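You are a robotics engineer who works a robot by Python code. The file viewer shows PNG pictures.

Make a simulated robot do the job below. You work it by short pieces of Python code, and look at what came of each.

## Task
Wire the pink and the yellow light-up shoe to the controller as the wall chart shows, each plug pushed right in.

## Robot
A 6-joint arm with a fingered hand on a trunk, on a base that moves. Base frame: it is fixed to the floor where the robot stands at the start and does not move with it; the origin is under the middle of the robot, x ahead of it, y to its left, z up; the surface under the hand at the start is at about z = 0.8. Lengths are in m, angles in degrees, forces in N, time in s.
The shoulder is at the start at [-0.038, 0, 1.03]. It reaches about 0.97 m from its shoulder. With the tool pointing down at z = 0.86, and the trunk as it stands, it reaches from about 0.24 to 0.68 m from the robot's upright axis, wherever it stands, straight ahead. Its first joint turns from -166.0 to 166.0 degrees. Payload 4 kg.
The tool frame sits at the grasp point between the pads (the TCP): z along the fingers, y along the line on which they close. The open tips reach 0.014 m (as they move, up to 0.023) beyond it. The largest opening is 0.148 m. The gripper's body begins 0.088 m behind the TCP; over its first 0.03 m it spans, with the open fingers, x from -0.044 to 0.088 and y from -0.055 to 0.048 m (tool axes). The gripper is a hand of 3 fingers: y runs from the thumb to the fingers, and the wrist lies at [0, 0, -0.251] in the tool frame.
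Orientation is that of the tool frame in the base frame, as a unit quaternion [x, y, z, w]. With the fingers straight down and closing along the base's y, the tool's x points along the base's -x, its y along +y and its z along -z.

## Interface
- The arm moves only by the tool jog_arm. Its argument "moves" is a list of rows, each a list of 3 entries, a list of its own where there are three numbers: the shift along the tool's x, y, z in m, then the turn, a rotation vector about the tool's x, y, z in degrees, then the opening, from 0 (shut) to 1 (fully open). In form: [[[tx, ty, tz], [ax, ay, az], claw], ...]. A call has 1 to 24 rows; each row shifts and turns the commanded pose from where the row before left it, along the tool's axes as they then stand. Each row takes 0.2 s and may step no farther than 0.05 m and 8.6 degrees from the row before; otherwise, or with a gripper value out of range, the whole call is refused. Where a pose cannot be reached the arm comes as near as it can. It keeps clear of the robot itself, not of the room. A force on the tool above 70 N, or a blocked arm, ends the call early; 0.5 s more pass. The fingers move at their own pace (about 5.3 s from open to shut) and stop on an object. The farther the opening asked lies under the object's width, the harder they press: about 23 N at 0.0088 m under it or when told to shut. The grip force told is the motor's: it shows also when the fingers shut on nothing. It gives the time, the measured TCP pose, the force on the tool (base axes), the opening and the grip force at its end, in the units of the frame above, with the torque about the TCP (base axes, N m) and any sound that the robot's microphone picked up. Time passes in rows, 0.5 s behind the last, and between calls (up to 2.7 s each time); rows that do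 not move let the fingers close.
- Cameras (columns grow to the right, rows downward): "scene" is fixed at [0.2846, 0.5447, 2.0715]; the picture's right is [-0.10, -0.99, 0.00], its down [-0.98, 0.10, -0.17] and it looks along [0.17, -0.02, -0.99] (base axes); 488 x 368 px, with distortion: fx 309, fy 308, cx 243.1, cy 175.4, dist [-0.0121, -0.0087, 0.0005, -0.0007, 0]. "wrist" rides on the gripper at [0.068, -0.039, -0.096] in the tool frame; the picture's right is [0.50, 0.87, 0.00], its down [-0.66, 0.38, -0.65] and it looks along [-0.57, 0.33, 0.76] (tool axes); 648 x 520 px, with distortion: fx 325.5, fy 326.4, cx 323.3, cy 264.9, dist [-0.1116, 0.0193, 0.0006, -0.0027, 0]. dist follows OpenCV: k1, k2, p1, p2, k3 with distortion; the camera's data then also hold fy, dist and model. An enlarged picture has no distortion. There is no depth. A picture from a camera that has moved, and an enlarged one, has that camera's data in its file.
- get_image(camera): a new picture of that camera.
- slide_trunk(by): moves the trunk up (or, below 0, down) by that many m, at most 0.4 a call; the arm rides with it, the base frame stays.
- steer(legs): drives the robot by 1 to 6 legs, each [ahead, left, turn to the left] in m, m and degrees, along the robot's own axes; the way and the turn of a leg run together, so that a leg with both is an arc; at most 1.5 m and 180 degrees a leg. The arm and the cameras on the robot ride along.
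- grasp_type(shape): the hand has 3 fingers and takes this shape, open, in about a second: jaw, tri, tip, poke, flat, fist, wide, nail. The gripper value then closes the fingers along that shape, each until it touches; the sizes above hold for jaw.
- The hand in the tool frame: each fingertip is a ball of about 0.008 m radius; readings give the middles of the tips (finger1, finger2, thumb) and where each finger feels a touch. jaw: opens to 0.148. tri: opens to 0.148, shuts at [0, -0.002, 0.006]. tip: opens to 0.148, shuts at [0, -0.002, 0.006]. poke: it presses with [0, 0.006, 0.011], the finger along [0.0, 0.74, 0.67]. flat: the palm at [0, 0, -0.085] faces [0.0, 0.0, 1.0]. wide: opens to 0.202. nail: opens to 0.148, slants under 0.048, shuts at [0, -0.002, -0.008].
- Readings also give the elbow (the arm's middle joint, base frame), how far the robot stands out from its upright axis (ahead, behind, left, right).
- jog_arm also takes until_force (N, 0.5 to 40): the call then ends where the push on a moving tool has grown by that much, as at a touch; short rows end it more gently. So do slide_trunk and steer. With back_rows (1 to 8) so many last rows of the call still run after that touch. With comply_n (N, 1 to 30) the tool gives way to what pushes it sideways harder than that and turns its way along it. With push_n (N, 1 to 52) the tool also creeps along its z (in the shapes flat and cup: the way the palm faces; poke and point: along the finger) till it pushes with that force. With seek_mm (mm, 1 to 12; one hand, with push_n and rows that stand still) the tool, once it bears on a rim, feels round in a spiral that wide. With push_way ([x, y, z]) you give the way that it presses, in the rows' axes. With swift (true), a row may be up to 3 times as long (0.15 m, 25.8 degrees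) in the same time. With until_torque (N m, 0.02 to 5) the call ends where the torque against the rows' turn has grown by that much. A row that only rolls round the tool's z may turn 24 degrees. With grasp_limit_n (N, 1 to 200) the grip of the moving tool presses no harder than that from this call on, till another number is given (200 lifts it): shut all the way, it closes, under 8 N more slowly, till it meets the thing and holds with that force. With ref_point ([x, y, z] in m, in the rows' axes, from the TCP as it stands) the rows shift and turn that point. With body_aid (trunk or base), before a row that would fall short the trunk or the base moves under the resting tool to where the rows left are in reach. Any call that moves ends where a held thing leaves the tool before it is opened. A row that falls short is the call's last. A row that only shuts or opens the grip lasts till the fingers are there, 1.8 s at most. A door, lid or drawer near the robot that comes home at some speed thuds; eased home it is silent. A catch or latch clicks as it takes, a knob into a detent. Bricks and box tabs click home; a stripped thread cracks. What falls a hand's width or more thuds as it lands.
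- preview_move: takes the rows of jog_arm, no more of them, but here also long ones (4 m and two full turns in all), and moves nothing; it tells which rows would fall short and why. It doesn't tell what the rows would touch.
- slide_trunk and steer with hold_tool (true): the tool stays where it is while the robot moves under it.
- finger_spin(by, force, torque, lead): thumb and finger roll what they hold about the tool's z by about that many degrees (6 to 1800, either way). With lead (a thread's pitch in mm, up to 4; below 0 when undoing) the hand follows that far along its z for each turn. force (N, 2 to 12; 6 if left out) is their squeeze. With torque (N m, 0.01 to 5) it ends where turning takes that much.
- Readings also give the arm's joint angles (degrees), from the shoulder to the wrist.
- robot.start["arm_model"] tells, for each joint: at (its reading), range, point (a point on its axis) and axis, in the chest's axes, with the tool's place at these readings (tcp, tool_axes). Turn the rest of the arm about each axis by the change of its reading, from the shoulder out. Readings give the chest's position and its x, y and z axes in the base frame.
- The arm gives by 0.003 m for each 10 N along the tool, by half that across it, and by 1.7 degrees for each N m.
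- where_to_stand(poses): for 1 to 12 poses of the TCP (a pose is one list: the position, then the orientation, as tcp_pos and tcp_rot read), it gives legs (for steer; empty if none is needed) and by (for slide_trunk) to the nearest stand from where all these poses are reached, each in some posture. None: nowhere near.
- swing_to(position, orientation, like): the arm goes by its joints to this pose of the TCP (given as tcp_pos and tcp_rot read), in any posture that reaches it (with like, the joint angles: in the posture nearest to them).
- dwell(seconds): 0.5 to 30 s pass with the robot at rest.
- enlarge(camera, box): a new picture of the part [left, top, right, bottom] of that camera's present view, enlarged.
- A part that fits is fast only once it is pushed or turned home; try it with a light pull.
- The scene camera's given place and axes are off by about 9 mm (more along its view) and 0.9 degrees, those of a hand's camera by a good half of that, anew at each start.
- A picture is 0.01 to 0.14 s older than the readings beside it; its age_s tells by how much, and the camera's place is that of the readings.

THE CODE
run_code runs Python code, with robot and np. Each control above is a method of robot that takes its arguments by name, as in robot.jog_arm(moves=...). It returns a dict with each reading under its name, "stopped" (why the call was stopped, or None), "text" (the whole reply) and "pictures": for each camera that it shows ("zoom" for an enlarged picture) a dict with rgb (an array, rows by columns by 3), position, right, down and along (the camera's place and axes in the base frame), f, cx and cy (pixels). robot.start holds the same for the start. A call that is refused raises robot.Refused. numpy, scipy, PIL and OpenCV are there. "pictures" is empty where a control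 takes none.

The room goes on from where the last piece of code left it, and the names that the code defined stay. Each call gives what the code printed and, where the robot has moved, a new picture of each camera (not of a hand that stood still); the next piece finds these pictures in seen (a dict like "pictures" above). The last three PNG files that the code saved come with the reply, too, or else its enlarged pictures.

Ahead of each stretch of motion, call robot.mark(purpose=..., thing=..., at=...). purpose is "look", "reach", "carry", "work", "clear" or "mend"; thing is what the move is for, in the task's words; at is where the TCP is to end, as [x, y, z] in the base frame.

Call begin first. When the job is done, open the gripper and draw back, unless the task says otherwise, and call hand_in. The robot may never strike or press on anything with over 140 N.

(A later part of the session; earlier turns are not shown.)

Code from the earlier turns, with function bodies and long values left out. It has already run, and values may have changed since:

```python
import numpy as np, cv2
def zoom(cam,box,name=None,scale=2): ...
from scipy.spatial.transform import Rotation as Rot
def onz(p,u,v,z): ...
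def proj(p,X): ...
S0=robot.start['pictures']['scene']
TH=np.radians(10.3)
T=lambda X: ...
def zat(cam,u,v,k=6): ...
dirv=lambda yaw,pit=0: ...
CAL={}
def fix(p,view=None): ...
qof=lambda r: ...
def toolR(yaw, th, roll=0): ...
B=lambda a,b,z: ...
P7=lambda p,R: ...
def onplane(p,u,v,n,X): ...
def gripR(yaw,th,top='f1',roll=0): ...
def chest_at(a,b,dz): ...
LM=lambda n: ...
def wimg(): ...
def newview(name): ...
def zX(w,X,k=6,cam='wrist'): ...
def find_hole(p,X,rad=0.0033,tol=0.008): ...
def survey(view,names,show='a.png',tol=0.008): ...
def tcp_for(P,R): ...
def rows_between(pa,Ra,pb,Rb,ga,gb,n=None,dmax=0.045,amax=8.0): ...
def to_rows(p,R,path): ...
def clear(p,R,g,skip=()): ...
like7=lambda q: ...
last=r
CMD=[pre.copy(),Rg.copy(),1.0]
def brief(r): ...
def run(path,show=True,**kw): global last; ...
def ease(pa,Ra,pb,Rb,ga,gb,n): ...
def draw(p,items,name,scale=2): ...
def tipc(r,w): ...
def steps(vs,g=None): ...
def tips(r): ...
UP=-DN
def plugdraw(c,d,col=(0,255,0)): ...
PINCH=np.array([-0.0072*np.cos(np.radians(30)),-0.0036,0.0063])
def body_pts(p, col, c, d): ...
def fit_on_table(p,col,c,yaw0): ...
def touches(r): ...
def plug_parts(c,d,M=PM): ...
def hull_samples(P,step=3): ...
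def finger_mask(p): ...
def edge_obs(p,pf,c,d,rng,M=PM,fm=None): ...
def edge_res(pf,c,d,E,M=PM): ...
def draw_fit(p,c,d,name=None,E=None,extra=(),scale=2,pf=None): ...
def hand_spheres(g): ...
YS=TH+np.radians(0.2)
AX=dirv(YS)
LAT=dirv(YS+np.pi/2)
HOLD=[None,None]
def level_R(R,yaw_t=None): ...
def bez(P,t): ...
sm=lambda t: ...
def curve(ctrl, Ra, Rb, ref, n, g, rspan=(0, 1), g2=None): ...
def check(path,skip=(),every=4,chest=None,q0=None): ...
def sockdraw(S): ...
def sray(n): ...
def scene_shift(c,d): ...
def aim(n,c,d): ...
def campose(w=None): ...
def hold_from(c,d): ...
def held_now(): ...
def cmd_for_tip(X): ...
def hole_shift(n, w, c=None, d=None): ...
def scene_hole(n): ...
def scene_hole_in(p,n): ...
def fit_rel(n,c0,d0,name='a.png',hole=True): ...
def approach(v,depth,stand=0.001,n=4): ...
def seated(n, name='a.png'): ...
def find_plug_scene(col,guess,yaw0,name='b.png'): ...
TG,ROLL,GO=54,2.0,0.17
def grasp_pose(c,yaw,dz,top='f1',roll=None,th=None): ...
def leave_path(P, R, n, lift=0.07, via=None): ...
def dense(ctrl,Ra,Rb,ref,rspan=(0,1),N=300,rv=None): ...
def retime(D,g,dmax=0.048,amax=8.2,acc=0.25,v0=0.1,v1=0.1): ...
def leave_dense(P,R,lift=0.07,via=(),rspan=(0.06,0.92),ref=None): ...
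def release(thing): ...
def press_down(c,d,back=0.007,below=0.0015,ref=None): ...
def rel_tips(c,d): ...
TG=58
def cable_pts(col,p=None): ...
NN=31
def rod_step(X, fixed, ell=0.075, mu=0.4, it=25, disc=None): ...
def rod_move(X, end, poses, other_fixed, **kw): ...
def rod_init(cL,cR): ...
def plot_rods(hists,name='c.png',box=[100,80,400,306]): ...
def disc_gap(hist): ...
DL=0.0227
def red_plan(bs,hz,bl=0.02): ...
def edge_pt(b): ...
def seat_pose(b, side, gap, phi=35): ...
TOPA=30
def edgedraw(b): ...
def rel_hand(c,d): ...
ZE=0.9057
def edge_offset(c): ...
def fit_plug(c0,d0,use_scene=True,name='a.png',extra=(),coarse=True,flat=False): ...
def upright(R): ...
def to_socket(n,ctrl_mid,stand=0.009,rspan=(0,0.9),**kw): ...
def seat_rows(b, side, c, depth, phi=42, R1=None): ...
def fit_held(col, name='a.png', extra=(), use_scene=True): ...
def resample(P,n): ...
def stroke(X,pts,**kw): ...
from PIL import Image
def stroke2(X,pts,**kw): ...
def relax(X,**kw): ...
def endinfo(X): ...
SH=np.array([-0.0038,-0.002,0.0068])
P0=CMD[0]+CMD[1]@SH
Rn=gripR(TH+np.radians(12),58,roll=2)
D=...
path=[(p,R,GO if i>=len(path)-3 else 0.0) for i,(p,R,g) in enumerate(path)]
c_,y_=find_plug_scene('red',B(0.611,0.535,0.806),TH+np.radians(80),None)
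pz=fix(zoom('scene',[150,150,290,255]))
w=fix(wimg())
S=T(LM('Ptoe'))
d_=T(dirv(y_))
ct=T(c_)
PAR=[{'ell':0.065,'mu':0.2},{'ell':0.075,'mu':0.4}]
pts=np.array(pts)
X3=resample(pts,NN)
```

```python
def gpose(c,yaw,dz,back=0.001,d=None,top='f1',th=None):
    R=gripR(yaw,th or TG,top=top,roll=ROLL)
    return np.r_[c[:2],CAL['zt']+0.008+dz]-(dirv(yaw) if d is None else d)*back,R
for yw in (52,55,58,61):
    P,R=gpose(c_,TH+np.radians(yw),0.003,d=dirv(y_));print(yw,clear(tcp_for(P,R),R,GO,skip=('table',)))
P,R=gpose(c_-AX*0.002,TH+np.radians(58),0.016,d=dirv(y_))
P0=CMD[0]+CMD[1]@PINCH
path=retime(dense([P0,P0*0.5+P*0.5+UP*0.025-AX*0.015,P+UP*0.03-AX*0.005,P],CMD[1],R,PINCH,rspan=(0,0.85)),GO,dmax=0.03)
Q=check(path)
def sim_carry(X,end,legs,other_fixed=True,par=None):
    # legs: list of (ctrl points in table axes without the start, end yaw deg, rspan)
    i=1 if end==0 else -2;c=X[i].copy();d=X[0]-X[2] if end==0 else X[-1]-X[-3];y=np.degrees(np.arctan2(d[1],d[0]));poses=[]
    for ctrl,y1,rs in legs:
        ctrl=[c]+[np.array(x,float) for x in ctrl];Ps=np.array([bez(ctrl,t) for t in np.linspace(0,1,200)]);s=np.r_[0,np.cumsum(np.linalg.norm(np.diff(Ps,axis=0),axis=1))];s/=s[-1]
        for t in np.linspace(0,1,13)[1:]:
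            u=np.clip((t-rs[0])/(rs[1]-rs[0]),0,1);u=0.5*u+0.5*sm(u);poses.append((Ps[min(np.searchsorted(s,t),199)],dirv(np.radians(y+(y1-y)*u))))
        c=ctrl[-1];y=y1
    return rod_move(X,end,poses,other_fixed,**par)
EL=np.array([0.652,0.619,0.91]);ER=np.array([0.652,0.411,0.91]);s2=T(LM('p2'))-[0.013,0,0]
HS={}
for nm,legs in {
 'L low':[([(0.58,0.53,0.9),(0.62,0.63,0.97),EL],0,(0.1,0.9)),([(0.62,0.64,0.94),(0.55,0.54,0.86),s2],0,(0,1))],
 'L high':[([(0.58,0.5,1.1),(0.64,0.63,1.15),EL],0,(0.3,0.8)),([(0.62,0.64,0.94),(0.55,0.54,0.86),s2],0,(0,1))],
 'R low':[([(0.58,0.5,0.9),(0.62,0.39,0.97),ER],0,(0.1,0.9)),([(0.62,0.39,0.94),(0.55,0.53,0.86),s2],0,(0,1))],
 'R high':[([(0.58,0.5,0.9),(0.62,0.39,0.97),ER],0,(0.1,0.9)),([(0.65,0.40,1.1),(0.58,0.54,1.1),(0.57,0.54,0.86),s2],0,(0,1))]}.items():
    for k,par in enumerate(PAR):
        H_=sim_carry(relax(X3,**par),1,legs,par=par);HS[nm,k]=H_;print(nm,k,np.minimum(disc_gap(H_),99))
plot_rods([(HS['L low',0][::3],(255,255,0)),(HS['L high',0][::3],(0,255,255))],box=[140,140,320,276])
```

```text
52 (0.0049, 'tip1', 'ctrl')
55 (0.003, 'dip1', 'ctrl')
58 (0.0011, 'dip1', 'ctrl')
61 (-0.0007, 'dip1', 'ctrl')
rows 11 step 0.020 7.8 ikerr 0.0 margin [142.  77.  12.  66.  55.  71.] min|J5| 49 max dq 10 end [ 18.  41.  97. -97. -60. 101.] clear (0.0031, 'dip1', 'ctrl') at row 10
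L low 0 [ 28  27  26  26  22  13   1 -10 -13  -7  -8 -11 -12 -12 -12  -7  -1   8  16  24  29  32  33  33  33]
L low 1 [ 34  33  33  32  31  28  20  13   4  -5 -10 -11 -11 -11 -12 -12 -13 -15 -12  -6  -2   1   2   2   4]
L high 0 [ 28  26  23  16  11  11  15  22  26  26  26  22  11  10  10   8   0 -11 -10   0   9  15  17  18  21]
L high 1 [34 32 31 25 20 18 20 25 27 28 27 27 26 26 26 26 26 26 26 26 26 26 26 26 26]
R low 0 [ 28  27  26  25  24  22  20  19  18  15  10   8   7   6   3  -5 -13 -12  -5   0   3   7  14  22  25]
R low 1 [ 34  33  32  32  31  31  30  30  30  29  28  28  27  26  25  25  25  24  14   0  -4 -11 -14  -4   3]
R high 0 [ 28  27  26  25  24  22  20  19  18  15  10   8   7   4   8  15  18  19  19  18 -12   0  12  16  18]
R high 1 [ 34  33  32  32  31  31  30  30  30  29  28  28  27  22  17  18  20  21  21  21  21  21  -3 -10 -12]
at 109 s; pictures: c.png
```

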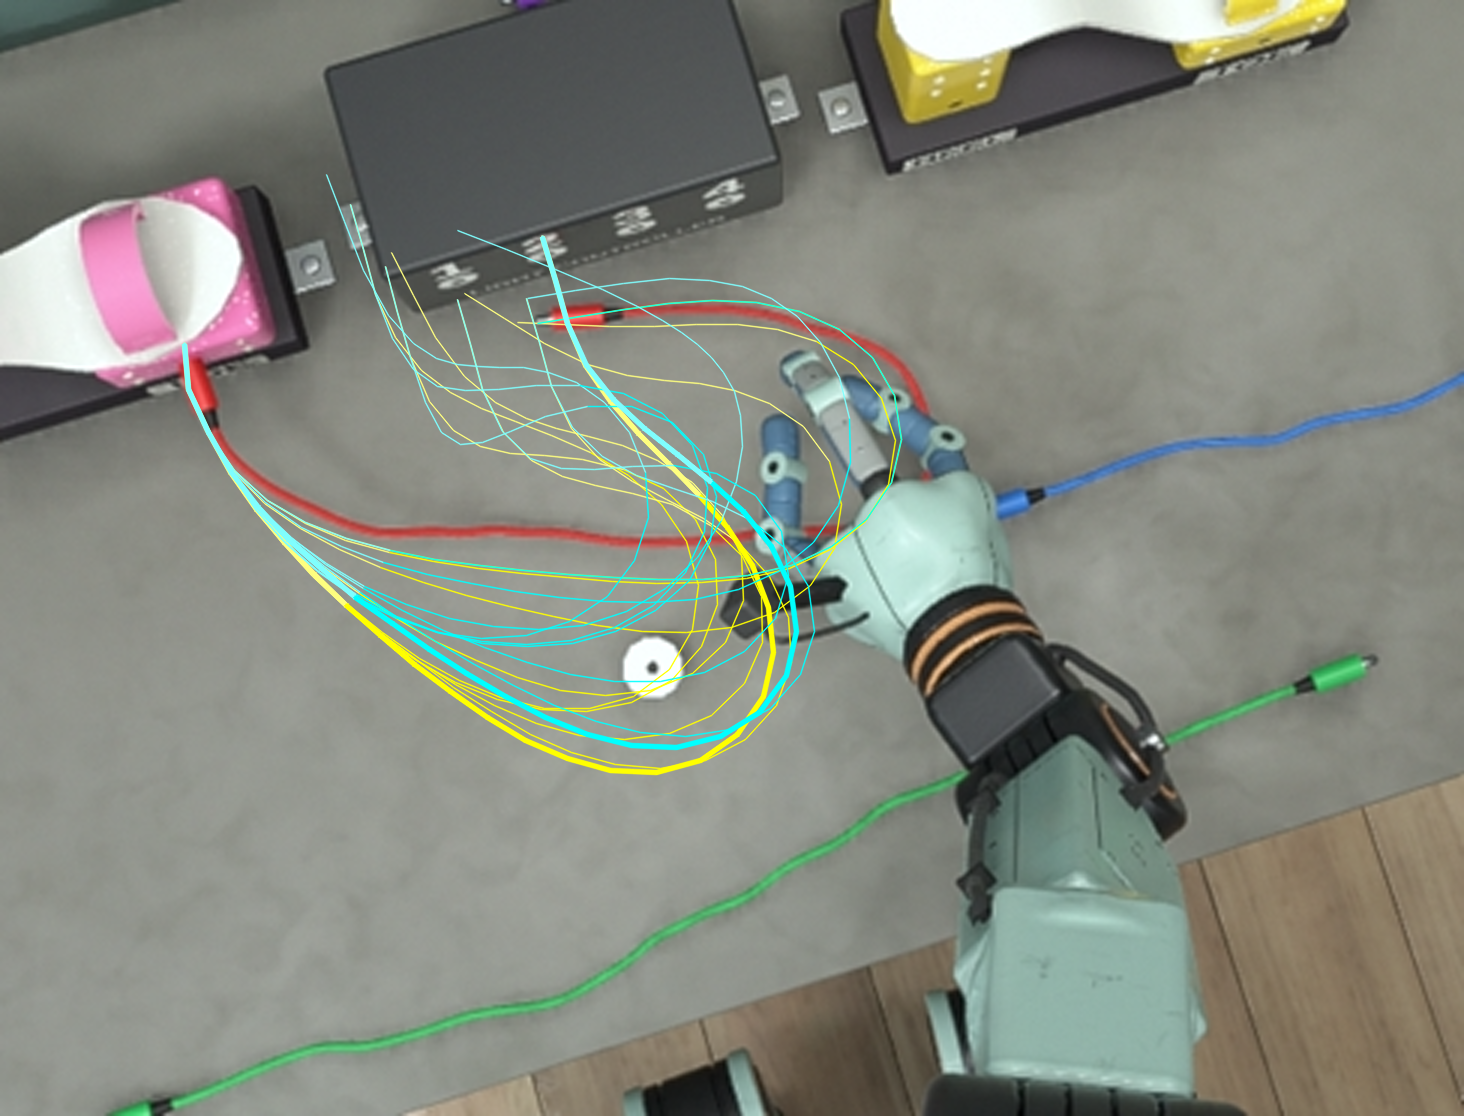

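```python
P,R=gpose(c_-AX*0.003,TH+np.radians(57),0.015,d=dirv(y_))
P0=CMD[0]+CMD[1]@PINCH
path=retime(dense([P0,P0*0.5+P*0.5+UP*0.025-AX*0.015,P+UP*0.03-AX*0.005,P],CMD[1],R,PINCH,rspan=(0,0.85)),GO,dmax=0.03)
Q=check(path)
r=run(path,show=False);print(touches(r))
c,d=fit_plug(c_,dirv(y_),flat=True);rel_tips(c,d)
```

```text
rows 11 step 0.020 7.6 ikerr 0.0 margin [142.  78.  12.  68.  56.  71.] min|J5| 49 max dq 10 end [ 18.  40.  98. -96. -59. 100.] clear (0.0048, 'dip1', 'ctrl') at row 10
stopped: None | T [0.6057 0.5309 0.8319] err mm [-0.5 -0.8 -0.9] deg [-0.12 -0.03  0.06] F [0.2 0.5 0.2]
[]
wrist: c [0.6089 0.5333 0.8083] yaw 78.1 pitch -0.1 tip [0.6137 0.5558 0.8083] inl 227
both : c [0.609  0.5333 0.8082] yaw 78.1 pitch -0.1 tip [0.6137 0.5558 0.8082] inl 224 scene shift [0.0004 0.0005]
tips rel plug mm (fwd,left,up) [array([12.3, -4.7, 41.3]), array([ -9.6, -13.1,  13.9]), array([ 4. , 19.5, 15.3])]
touch rel plug []
at 112 s; pictures: scene, wrist, a.png
```

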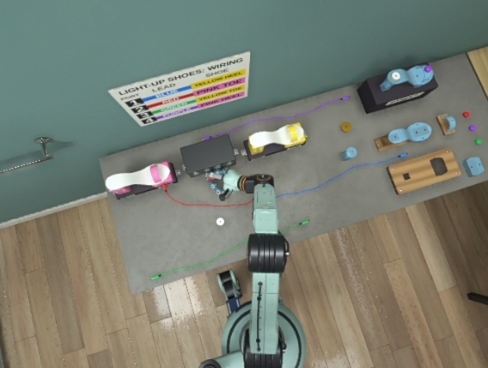

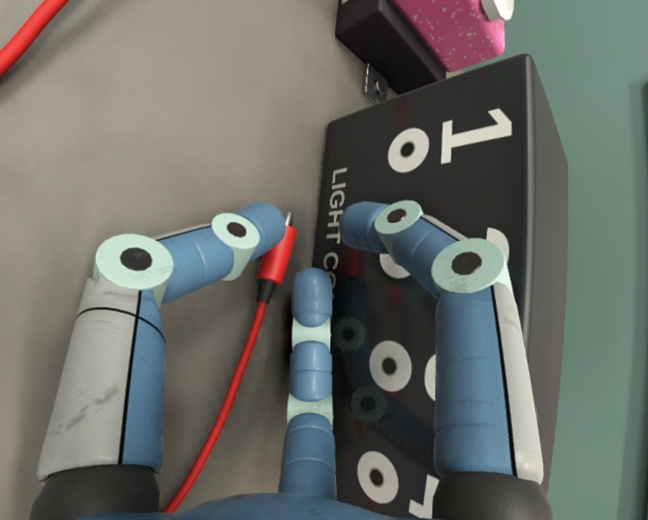

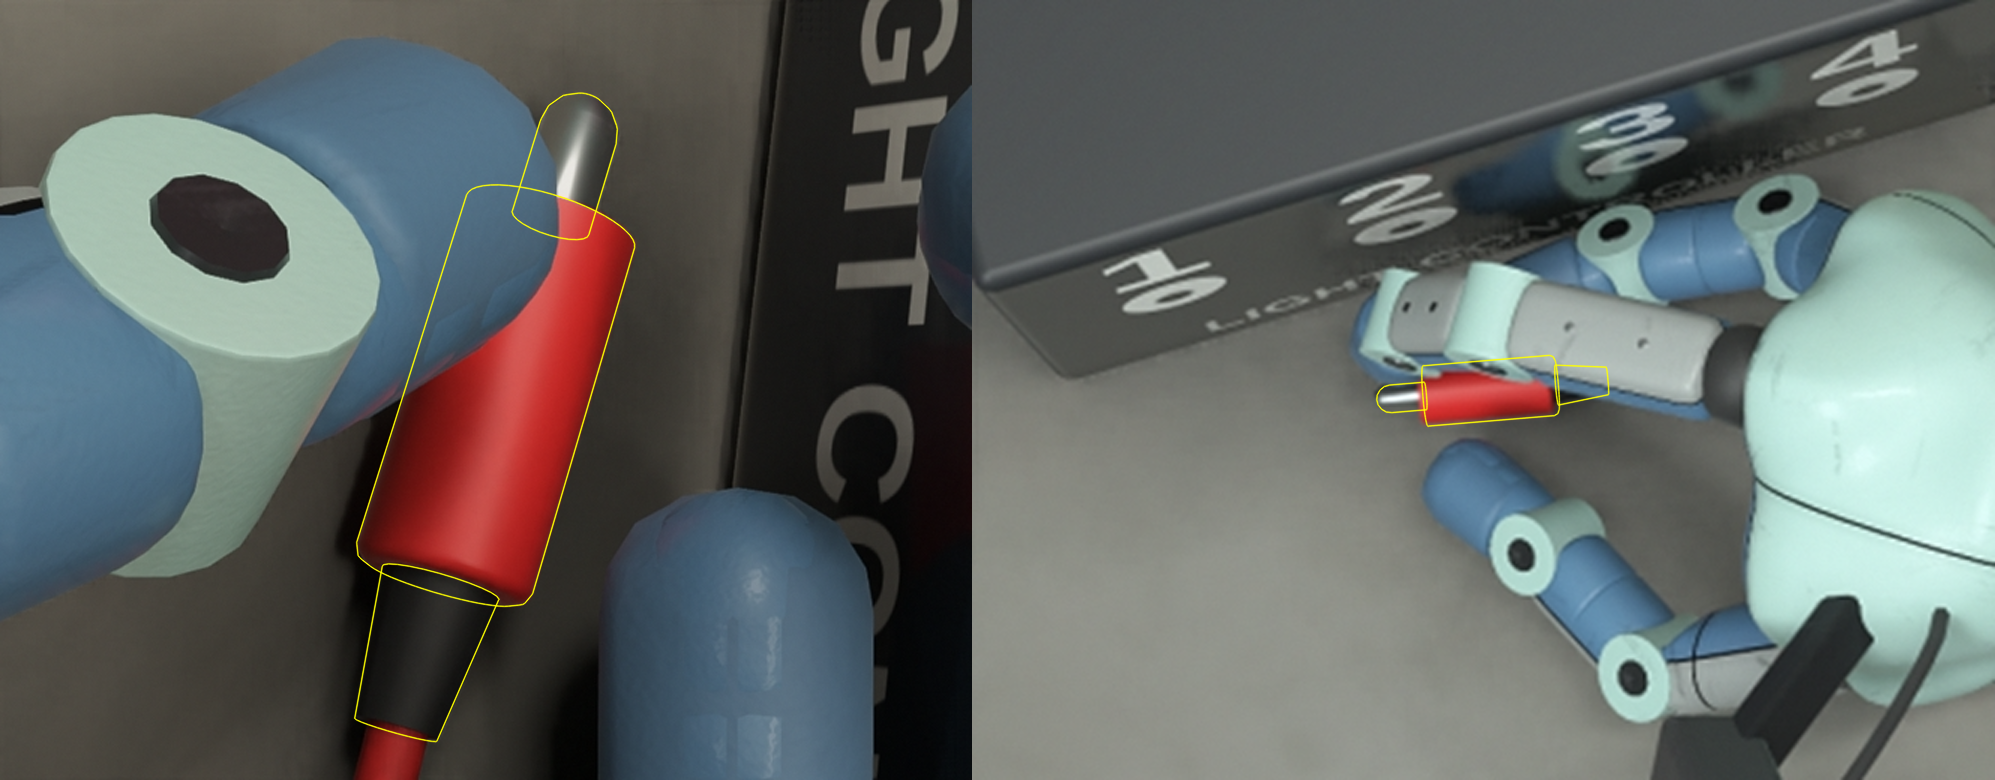

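```python
press_down(c-AX*0.0012,d,back=0.0,below=0.003)
c,d=fit_plug(c,d,flat=True);rel_tips(c,d)
```

```text
move [ 0.0013  0.0007 -0.0213]
stopped: None | T [0.6078 0.5316 0.8186] err mm [ 0.4 -0.8  7.1] deg [ 0.09 -0.33  0.25] F [-1.7  1.2 17.9]
mean F [-2.611   1.4604 17.35  ]
[[0.6178 0.5448 0.8332]
 [0.6216 0.5234 0.8088]
 [0.5931 0.5397 0.8087]] [None, array([0.6256, 0.5013, 0.8004]), array([0.5987, 0.5433, 0.8002])]
wrist: c [0.61   0.5326 0.8058] yaw 77.9 pitch -0.2 tip [0.6148 0.5551 0.8058] inl 263
both : c [0.61   0.5326 0.8058] yaw 77.9 pitch -0.2 tip [0.6148 0.5551 0.8057] inl 263 scene shift [0.0001 0.0005]
tips rel plug mm (fwd,left,up) [array([12.5, -5.1, 27. ]), array([ -7.5, -13.2,   2.5]), array([ 2.4, 18.1,  2.5])]
touch rel plug [None, array([-28.4, -21.7,  -6. ]), array([ 7.1, 13.4, -6.1])]
at 114 s; pictures: scene, wrist, a.png
```

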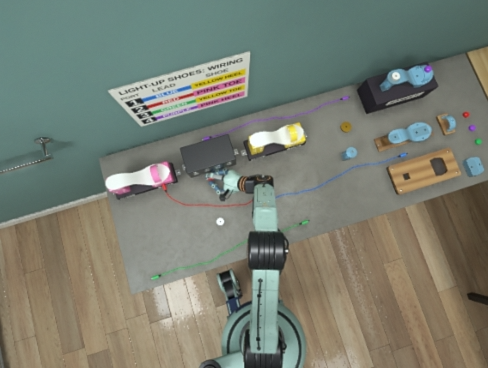

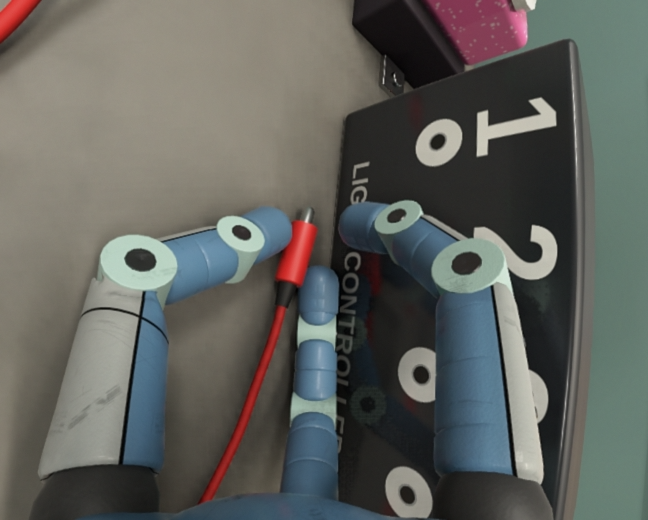

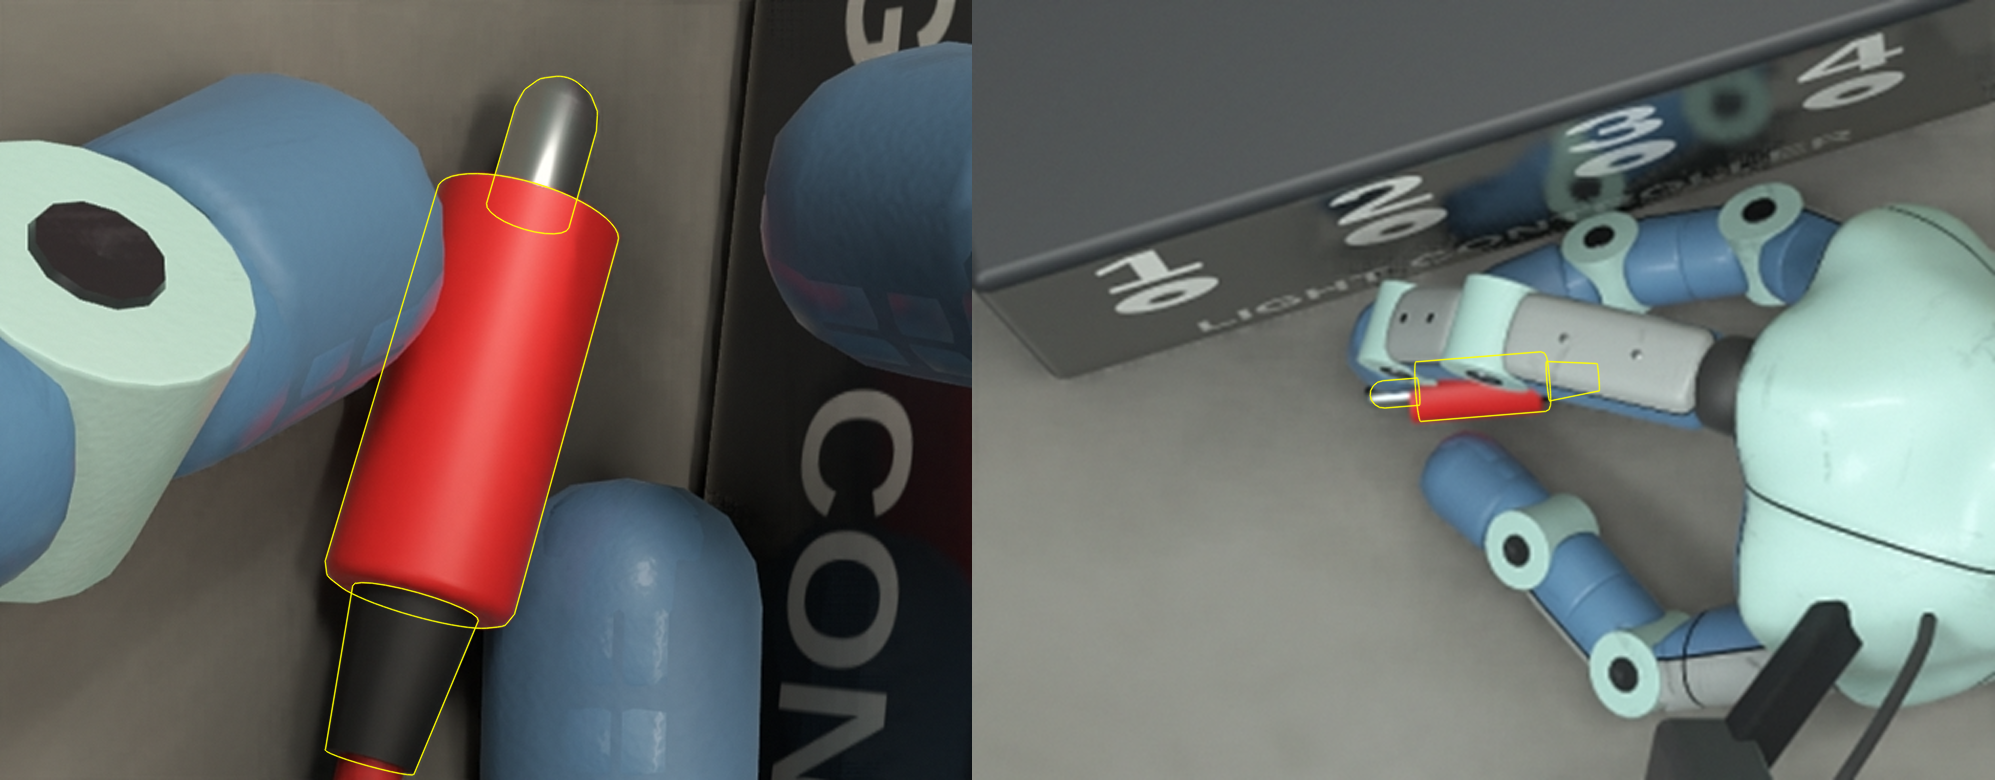

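```python
GP=0.07
r=run(steps([UP*0.0003+AX*0.0003,UP*0.0004+AX*0.0004,UP*0.0003+AX*0.0003,UP*0,UP*0,UP*0],g=GP),show=False,grasp_limit_n=5)
print(r['grip_width'],r['finger_force'],T(r['mean force']),r['fingertips'])
c,d=fit_plug(c,d,flat=True);rel_tips(c,d);_=rel_hand(c,d)
```

```text
stopped: None | T [0.6085 0.5307 0.8152] err mm [ 0.  -1.7  2.7] deg [-0.17 -0.16  0.09] F [-2.8 -0.1  8.2]
0.0137 4.6 [-3.2521 -0.2221  8.28  ] [[0.0061, 0.0041, 0.002], [-0.0098, 0.0089, 0.005], [-0.0003, -0.0118, 0.0042]]
wrist: c [0.6131 0.535  0.8027] yaw 74.2 pitch 0.8 tip [0.6193 0.5572 0.803 ] inl 139
both : c [0.6129 0.535  0.803 ] yaw 74.2 pitch 0.8 tip [0.6191 0.5571 0.8033] inl 138 scene shift [-0.0003 -0.0002]
tips rel plug mm (fwd,left,up) [array([ 0.2,  1.8, 17.6]), array([-6.7, -8.4,  6.1]), array([-1.8, 13.9,  5.4])]
touch rel plug [None, array([-6.1, -2.4,  4.1]), array([ 1.4, 10.2, -1.3])]
tips [array([ 0.2,  5.5, 16.8]), array([-6.7, -6.9,  7.7]), array([-1.8, 14.7,  2.3])] touch [None, array([-6.1, -1.4,  4.5]), array([ 1.4,  9.7, -3.5])] tcp [-5.   6.7 11.4] lean 54.0
at 115 s; pictures: scene, wrist, a.png
```

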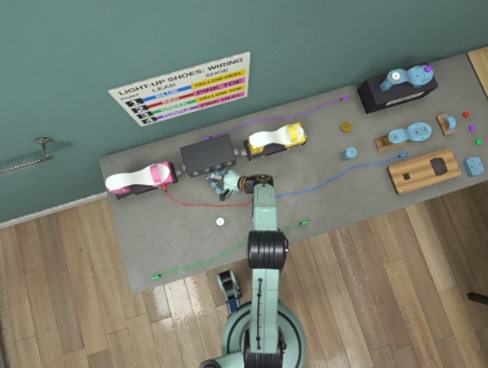

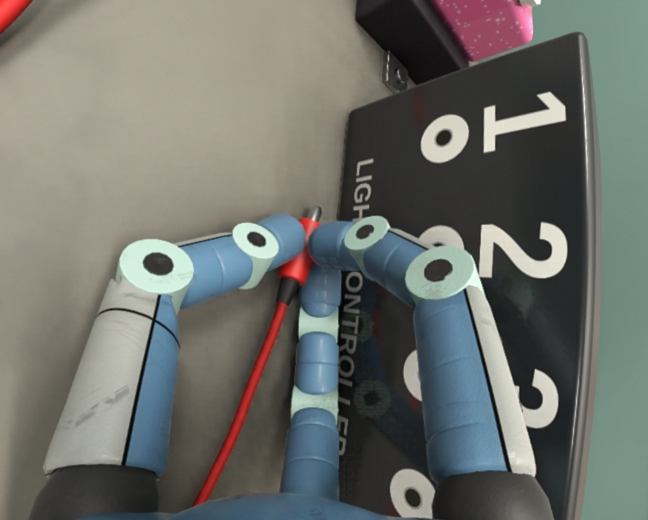

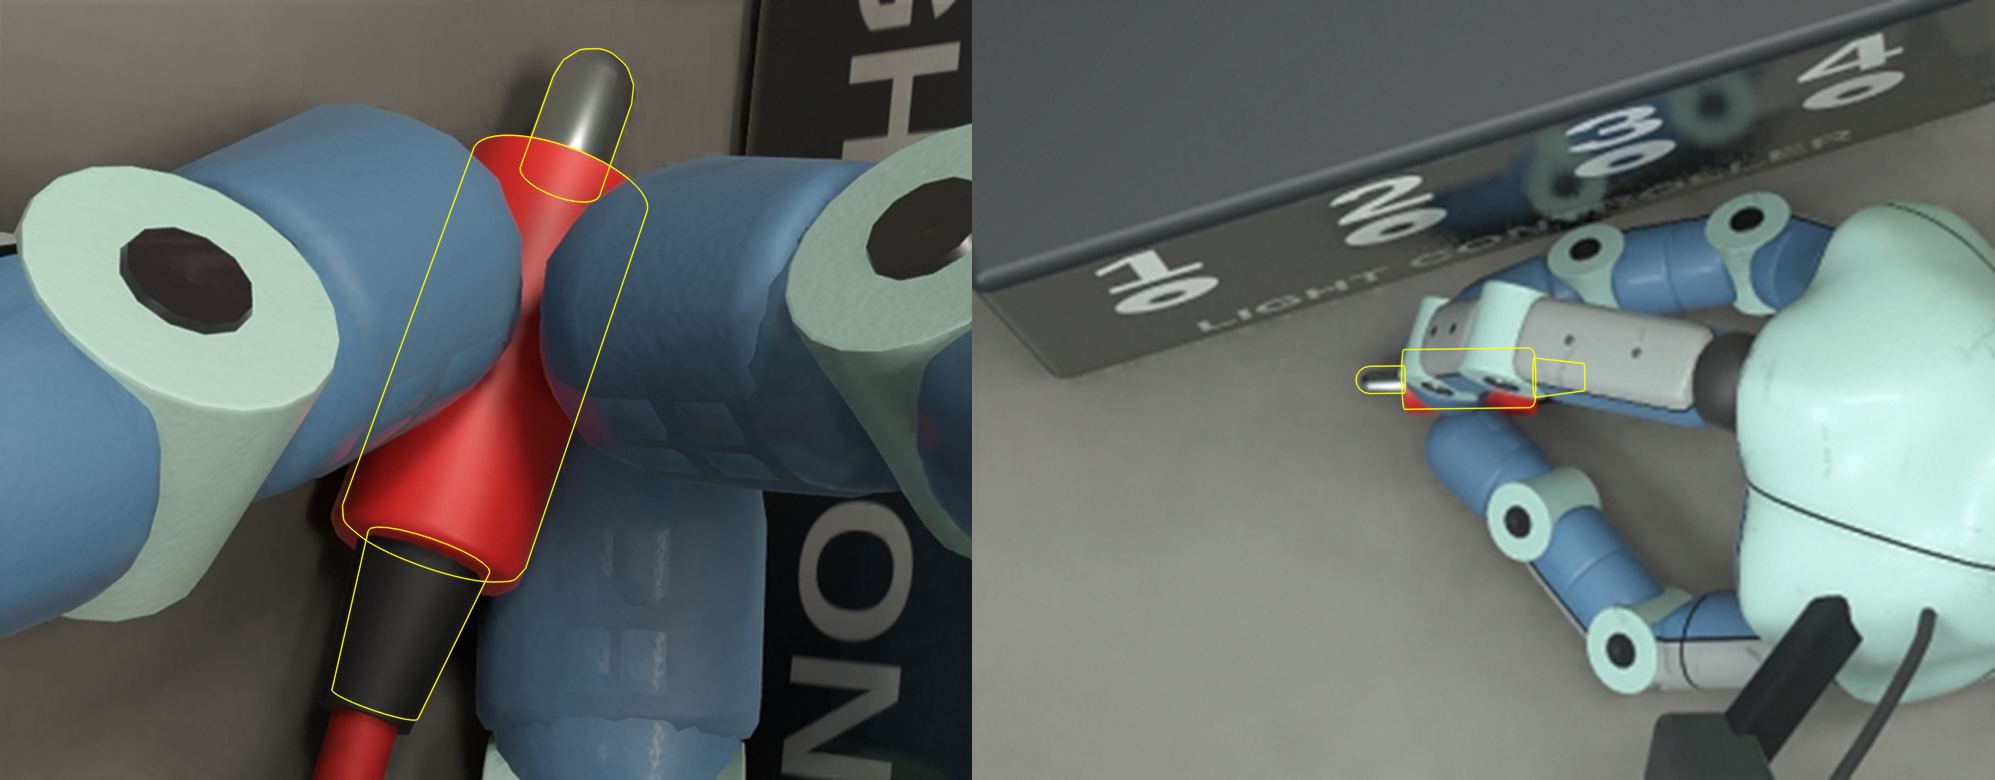

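```python
def on_table_fix(c,z=0.806):
    o=fix(wimg())['position'];return o+(c-o)*(z-o[2])/(c[2]-o[2])
c=on_table_fix(c,0.8058);c,d=fit_plug(c,dirv(TH+np.radians(75)),flat=True,name='a.png');c=on_table_fix(c,0.8058);rel_hand(c,d);hold_from(c,d)
EB={1:0.615,-1:0.415}
def side_edge(side,a=0.6555): return B(a,EB[side],ZE)
def uvec(side): return (UP+side*LAT)/np.sqrt(2)
def misalign():
    e=dirv(np.radians(TOPA));return np.degrees(np.arcsin(np.cross(e,[0,0,1])@HOLD[1]))
def seatR(side,th=78,comp=0.0):
    return Rot.from_rotvec(-uvec(side)*np.radians(comp)).as_matrix()@gripR(YS,th,top='f1' if TOPA==30 else 'thumb',roll=ROLL-45*side)
print('misalign',misalign())
side=1;Rb=seatR(side,78,misalign()*0.6)
c0=CMD[0]+CMD[1]@HOLD[0];c1=side_edge(side)+uvec(side)*0.022
ca=c0+UP*0.022-AX*0.004
D=dense([c0,c0+UP*0.012,ca],CMD[1],CMD[1],HOLD[0],N=30)+dense([ca,B(0.57,0.51,1.06),B(0.625,0.62,1.12),c1+uvec(side)*0.03+UP*0.04,c1],CMD[1],Rb,HOLD[0],rspan=(0.08,0.88))[1:]
path=retime(D,GP,dmax=0.028,amax=7,acc=0.15,v0=0.08)
Q=check(path,skip=('table',));print(Q[::3].round(0));print(max(p[2] for p,R,g in path))
```

```text
wrist: c [0.6099 0.534  0.806 ] yaw 73.0 pitch -0.0 tip [0.6166 0.556  0.8059] inl 144
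both : c [0.6099 0.534  0.8059] yaw 73.1 pitch -0.0 tip [0.6166 0.556  0.8059] inl 136 scene shift [0.0011 0.0004]
tips [array([ 1.6,  2.3, 14.6]), array([ -4.9, -10.1,   5.3]), array([-0.4, 11.7,  0.2])] touch [None, array([-4.4, -4.6,  2.1]), array([ 2.9,  6.8, -5.6])] tcp [-3.6  3.5  9.1] lean 55.2
misalign 15.99358299902088
rows 23 step 0.026 6.6 ikerr 0.0 margin [139.  75.  19.  67.  39.  69.] min|J5| 34 max dq 21 end [-24.  39. 113.  39. -76.   3.] clear (0.0051, 'dip1', 'ctrl') at row 0
[[ 18.  43.  96. -95. -59.  99.]
 [ 18.  41.  97. -96. -59. 100.]
 [ 18.  33. 102. -95. -58. 101.]
 [ 14.  17. 118. -74. -45.  86.]
 [  2.   6. 127. -30. -34.  51.]
 [-17.  12. 125.  25. -48.   6.]
 [-25.  31. 116.  40. -72.  -1.]
 [-24.  38. 113.  39. -75.   2.]]
1.046350959644111
at 115 s; pictures: a.png
```

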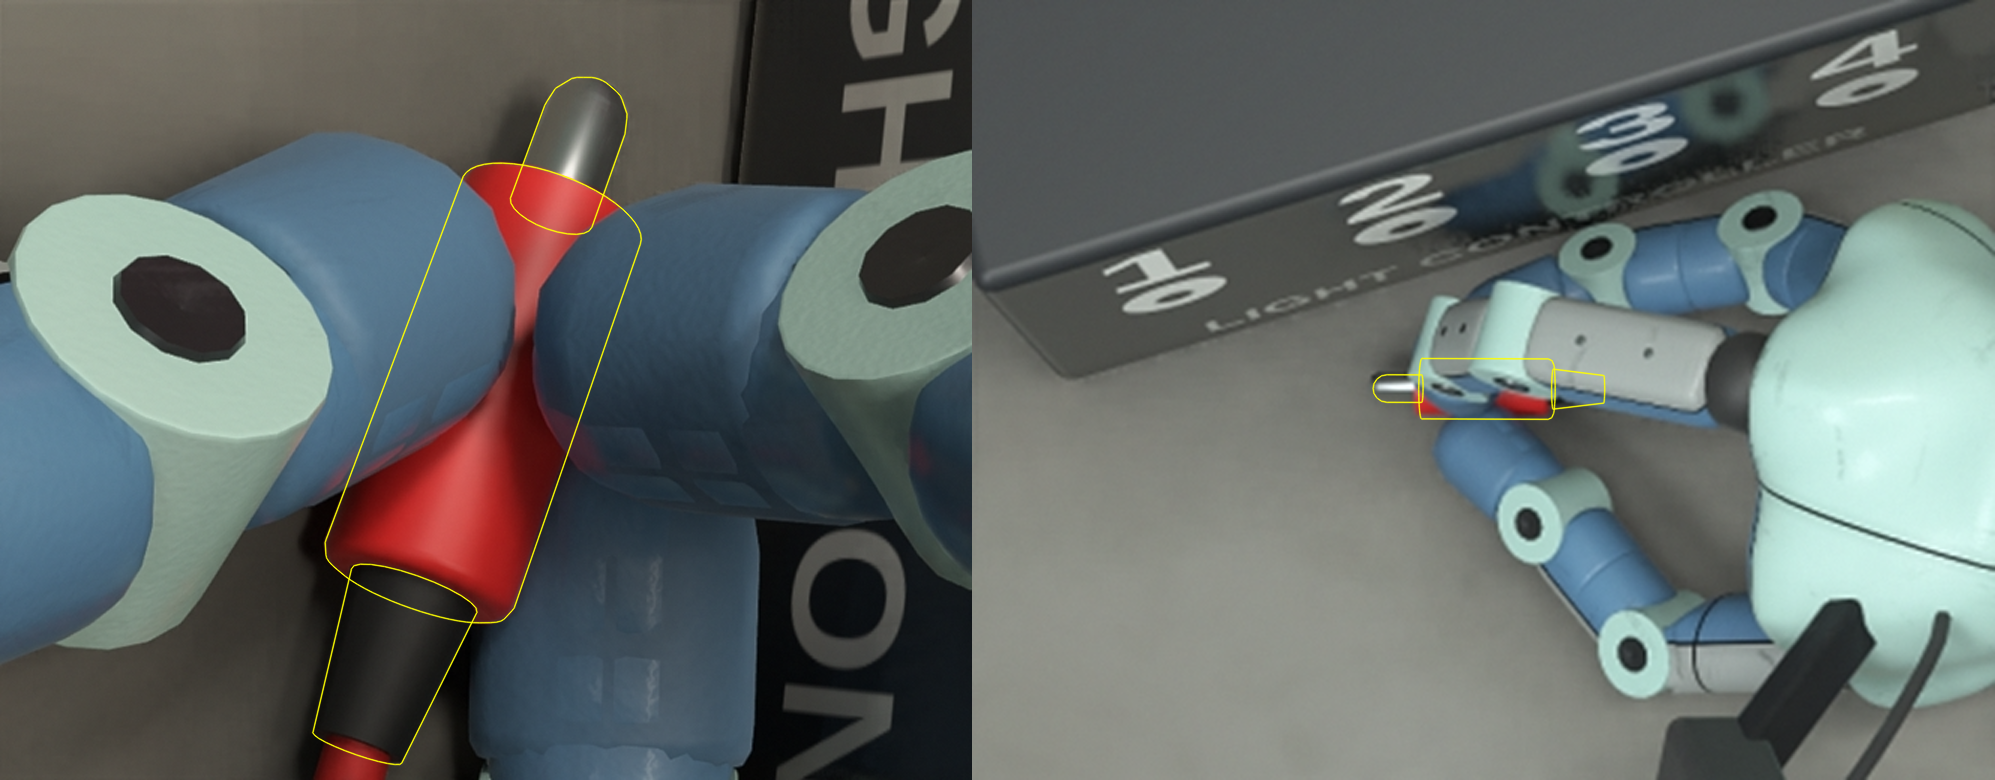

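```python
robot.mark(purpose='carry',thing='red lead, free plug, to port 2 by way of the controller edge',at=[float(x) for x in LM('p2')-AX*0.02])
r=run(path,show=False,grasp_limit_n=6);print(r['grip_width'],r['finger_force'],r['fingertips'])
def sedgedraw(side): 
    return [(np.array([side_edge(side,0.6355),side_edge(side,0.72)]),(0,255,255))]
_=zoom('scene',[150,140,290,245],'b.png')
```

```text
stopped: stopped in row 15: the held thing left the tool; the commanded pose is now the measured one | T [0.6165 0.6076 1.0419] err mm [-32.3 -29.7 116.4] deg [ 5.31 11.18 12.81] F [ 0.2  0.3 -0.2]
0.009 0.1 [[0.0096, 0.0052, 0.006], [-0.0105, 0.0061, 0.0064], [0.0001, -0.0128, 0.0056]]
at 119 s; pictures: scene, wrist, b.png
```

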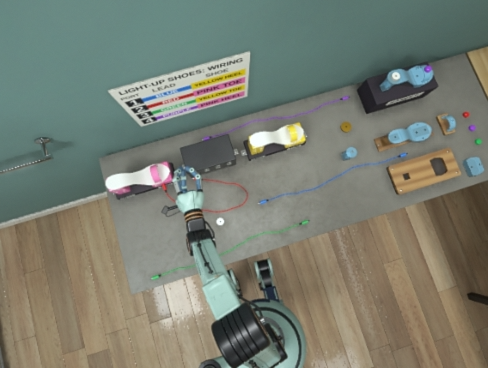

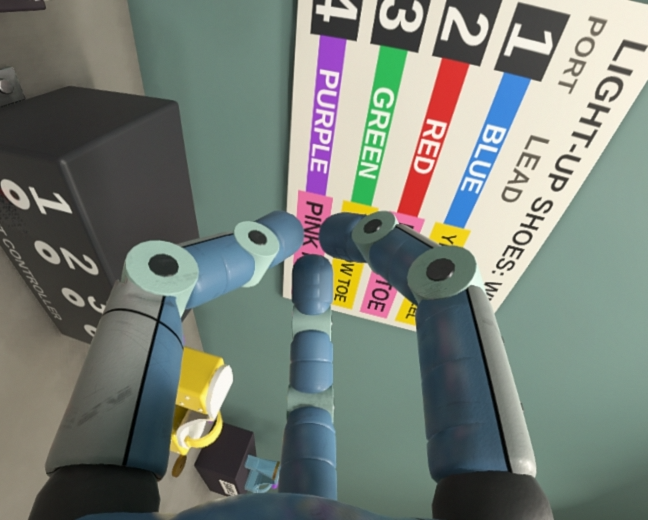

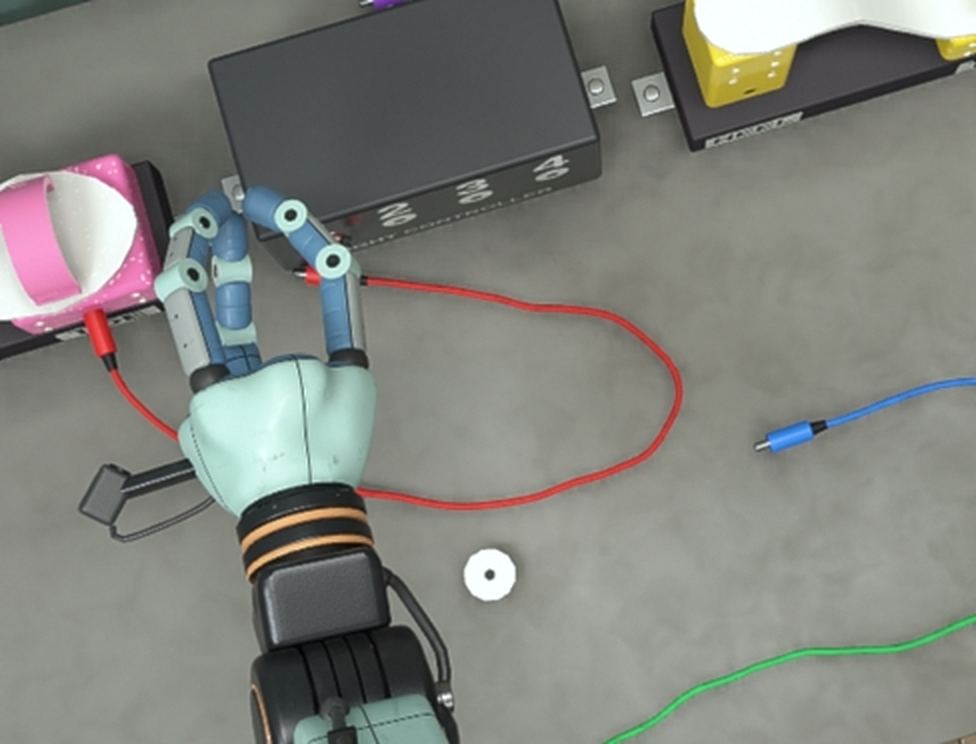

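```python
pz=zat('scene',*proj(fix(S0),B(0.603,0.595,0.806)),k=10)
Image.fromarray(cv2.resize(pz['rgb'],None,fx=2,fy=2,interpolation=cv2.INTER_CUBIC)).save('a.png')
print(last['text'])
```

```text
clock: 118.8
tcp_pos: [0.4979, 0.708, 1.0419]
tcp_rot: [0.618, 0.48, 0.546, 0.298]
force: [0.1, 0.3, -0.2]
wrist_torque: [-0.02, 0.0, -0.02]
grip_width: 0.009
finger_force: 0.1
shape: jaw
fingertips: [[0.0096, 0.0052, 0.006], [-0.0105, 0.0061, 0.0064], [0.0001, -0.0128, 0.0056]]
joint angles: [-15.1, 10.4, 0.0, 125.9, 21.8, -46.0, 8.8]
elbow: [0.0631, 0.5643, 1.3663]
joints allow a turn about the tool's z of: [160.0, -180.0]
trunk travel left (down, up): [-0.181, 0.136]
robot x, y, heading: [-0.0621, 0.5147, 9.8]
stands out: [0.603, 0.312, 0.338, 0.26]
chest position: [-0.128, 0.5051, 1.0376]
chest axes: [[0.9689, 0.164, -0.1852], [-0.1668, 0.986, 0.0004], [0.1827, 0.0306, 0.9827]]
heard: thud
stopped in row 15: the held thing left the tool; the commanded pose is now the measured one
at 119 s; pictures: a.png
```

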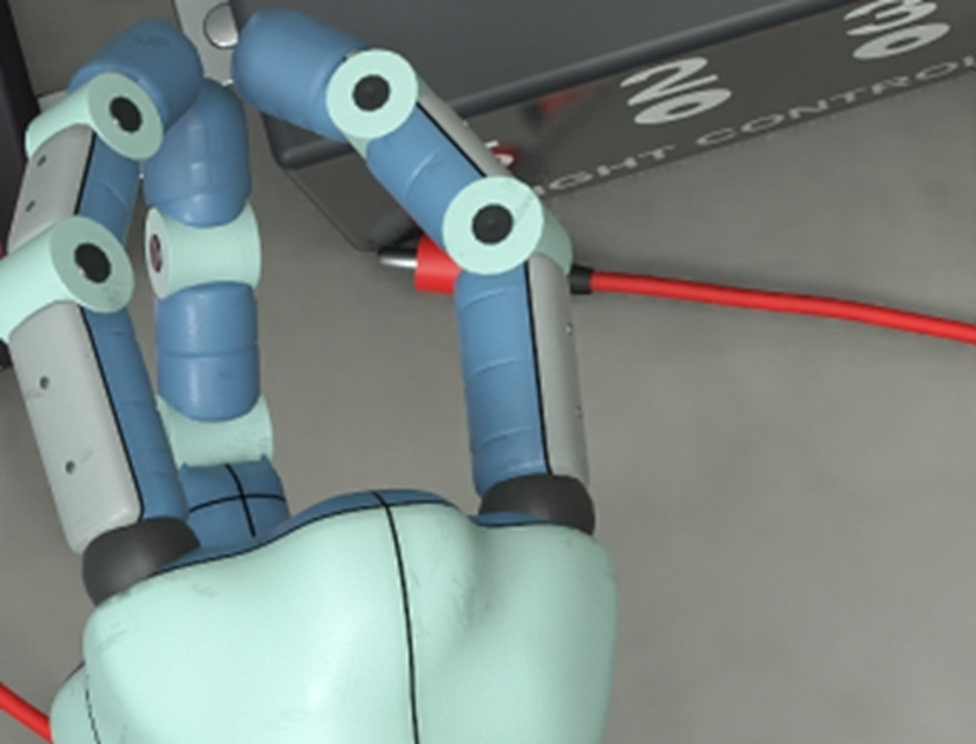

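```python
A_=onz(fix(pz),380/2-.25,259/2-.25,0.8063);B_=onz(fix(pz),592/2-.25,281/2-.25,0.8063)
c_=(A_+B_)/2;y_=np.arctan2(*(A_-B_)[[1,0]]);print(T(c_),np.degrees(y_-TH),np.linalg.norm(A_-B_),T(B_))
F2=dirv(np.radians(150))*0.0198+[0,0,0.0064]
Ra=gripR(TH+np.radians(48),56,roll=ROLL);Rb=gripR(TH+np.radians(72),56,roll=ROLL)
zf=CAL['zt']+0.008+0.0028
bb=T(c_-dirv(y_)*0.029)[1]-0.003
Pa=B(0.6238,bb,zf);Pb=B(0.588,bb+0.006,zf)
P0=CMD[0]+CMD[1]@F2
D=dense([P0,B(0.59,0.57,0.97),Pa+UP*0.07-AX*0.006,Pa+UP*0.03,Pa+UP*0.012],CMD[1],Ra,F2,rspan=(0,0.85))
path=retime(D,GO,dmax=0.035)
Q=check(path)
D2=dense([Pa+UP*0.012,Pa,Pa,Pa-AX*0.004],Ra,Ra,F2,N=40)+dense([Pa-AX*0.004,Pb],Ra,Rb,F2,N=60)[1:]
print(min(clear(p,R,GO,skip=('table',)) for p,R in D2),clear(*D2[-1],GO,skip=('table',)),clear(*D2[-1],GO))
```

```text
[0.6244 0.5893 0.8063] 67.26768041576156 0.044567223002696256 [0.6157 0.5688 0.8063]
rows 12 step 0.028 8.0 ikerr 0.0 margin [149.  82.  18.  79.  66.  71.] min|J5| 37 max dq 19 end [ 12.  36. 105. -82. -49.  97.] clear (0.0036, 'tip1', 'ctrl') at row 10
(0.0036, 'tip1', 'ctrl') (0.0261, 'pip1', 'ctrl') (0.004, 'tip1', 'table')
at 119 s; pictures: none, as the robot has not moved
```

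```python
robot.mark(purpose='mend',thing='red lead, dropped plug: draw it off the controller face and pinch it',at=[float(x) for x in B(0.585,0.59,0.815)])
r=run(path,show=False);print(tips(r),touches(r))
c,d=fit_plug(c_,dirv(y_),flat=True);rel_tips(c,d)
```

```text
stopped: None | T [0.6122 0.5722 0.8365] err mm [0.6 1.2 1. ] deg [ 0.07 -0.03  0.01] F [0.  0.2 0. ]
[[0.6234 0.5838 0.8503]
 [0.6248 0.5595 0.8237]
 [0.5978 0.5839 0.8257]] []
wrist: c [0.6245 0.5893 0.8049] yaw 66.8 pitch -0.1 tip [0.6335 0.6104 0.8049] inl 215
both : c [0.6245 0.5893 0.8049] yaw 66.8 pitch -0.1 tip [0.6336 0.6104 0.8048] inl 213 scene shift [0.0004 0.0006]
tips rel plug mm (fwd,left,up) [array([-6.2, -1.8, 43.3]), array([-27.9, -12.7,  16.6]), array([-16.1,  21.7,  18.7])]
touch rel plug []
at 122 s; pictures: scene, wrist, a.png
```

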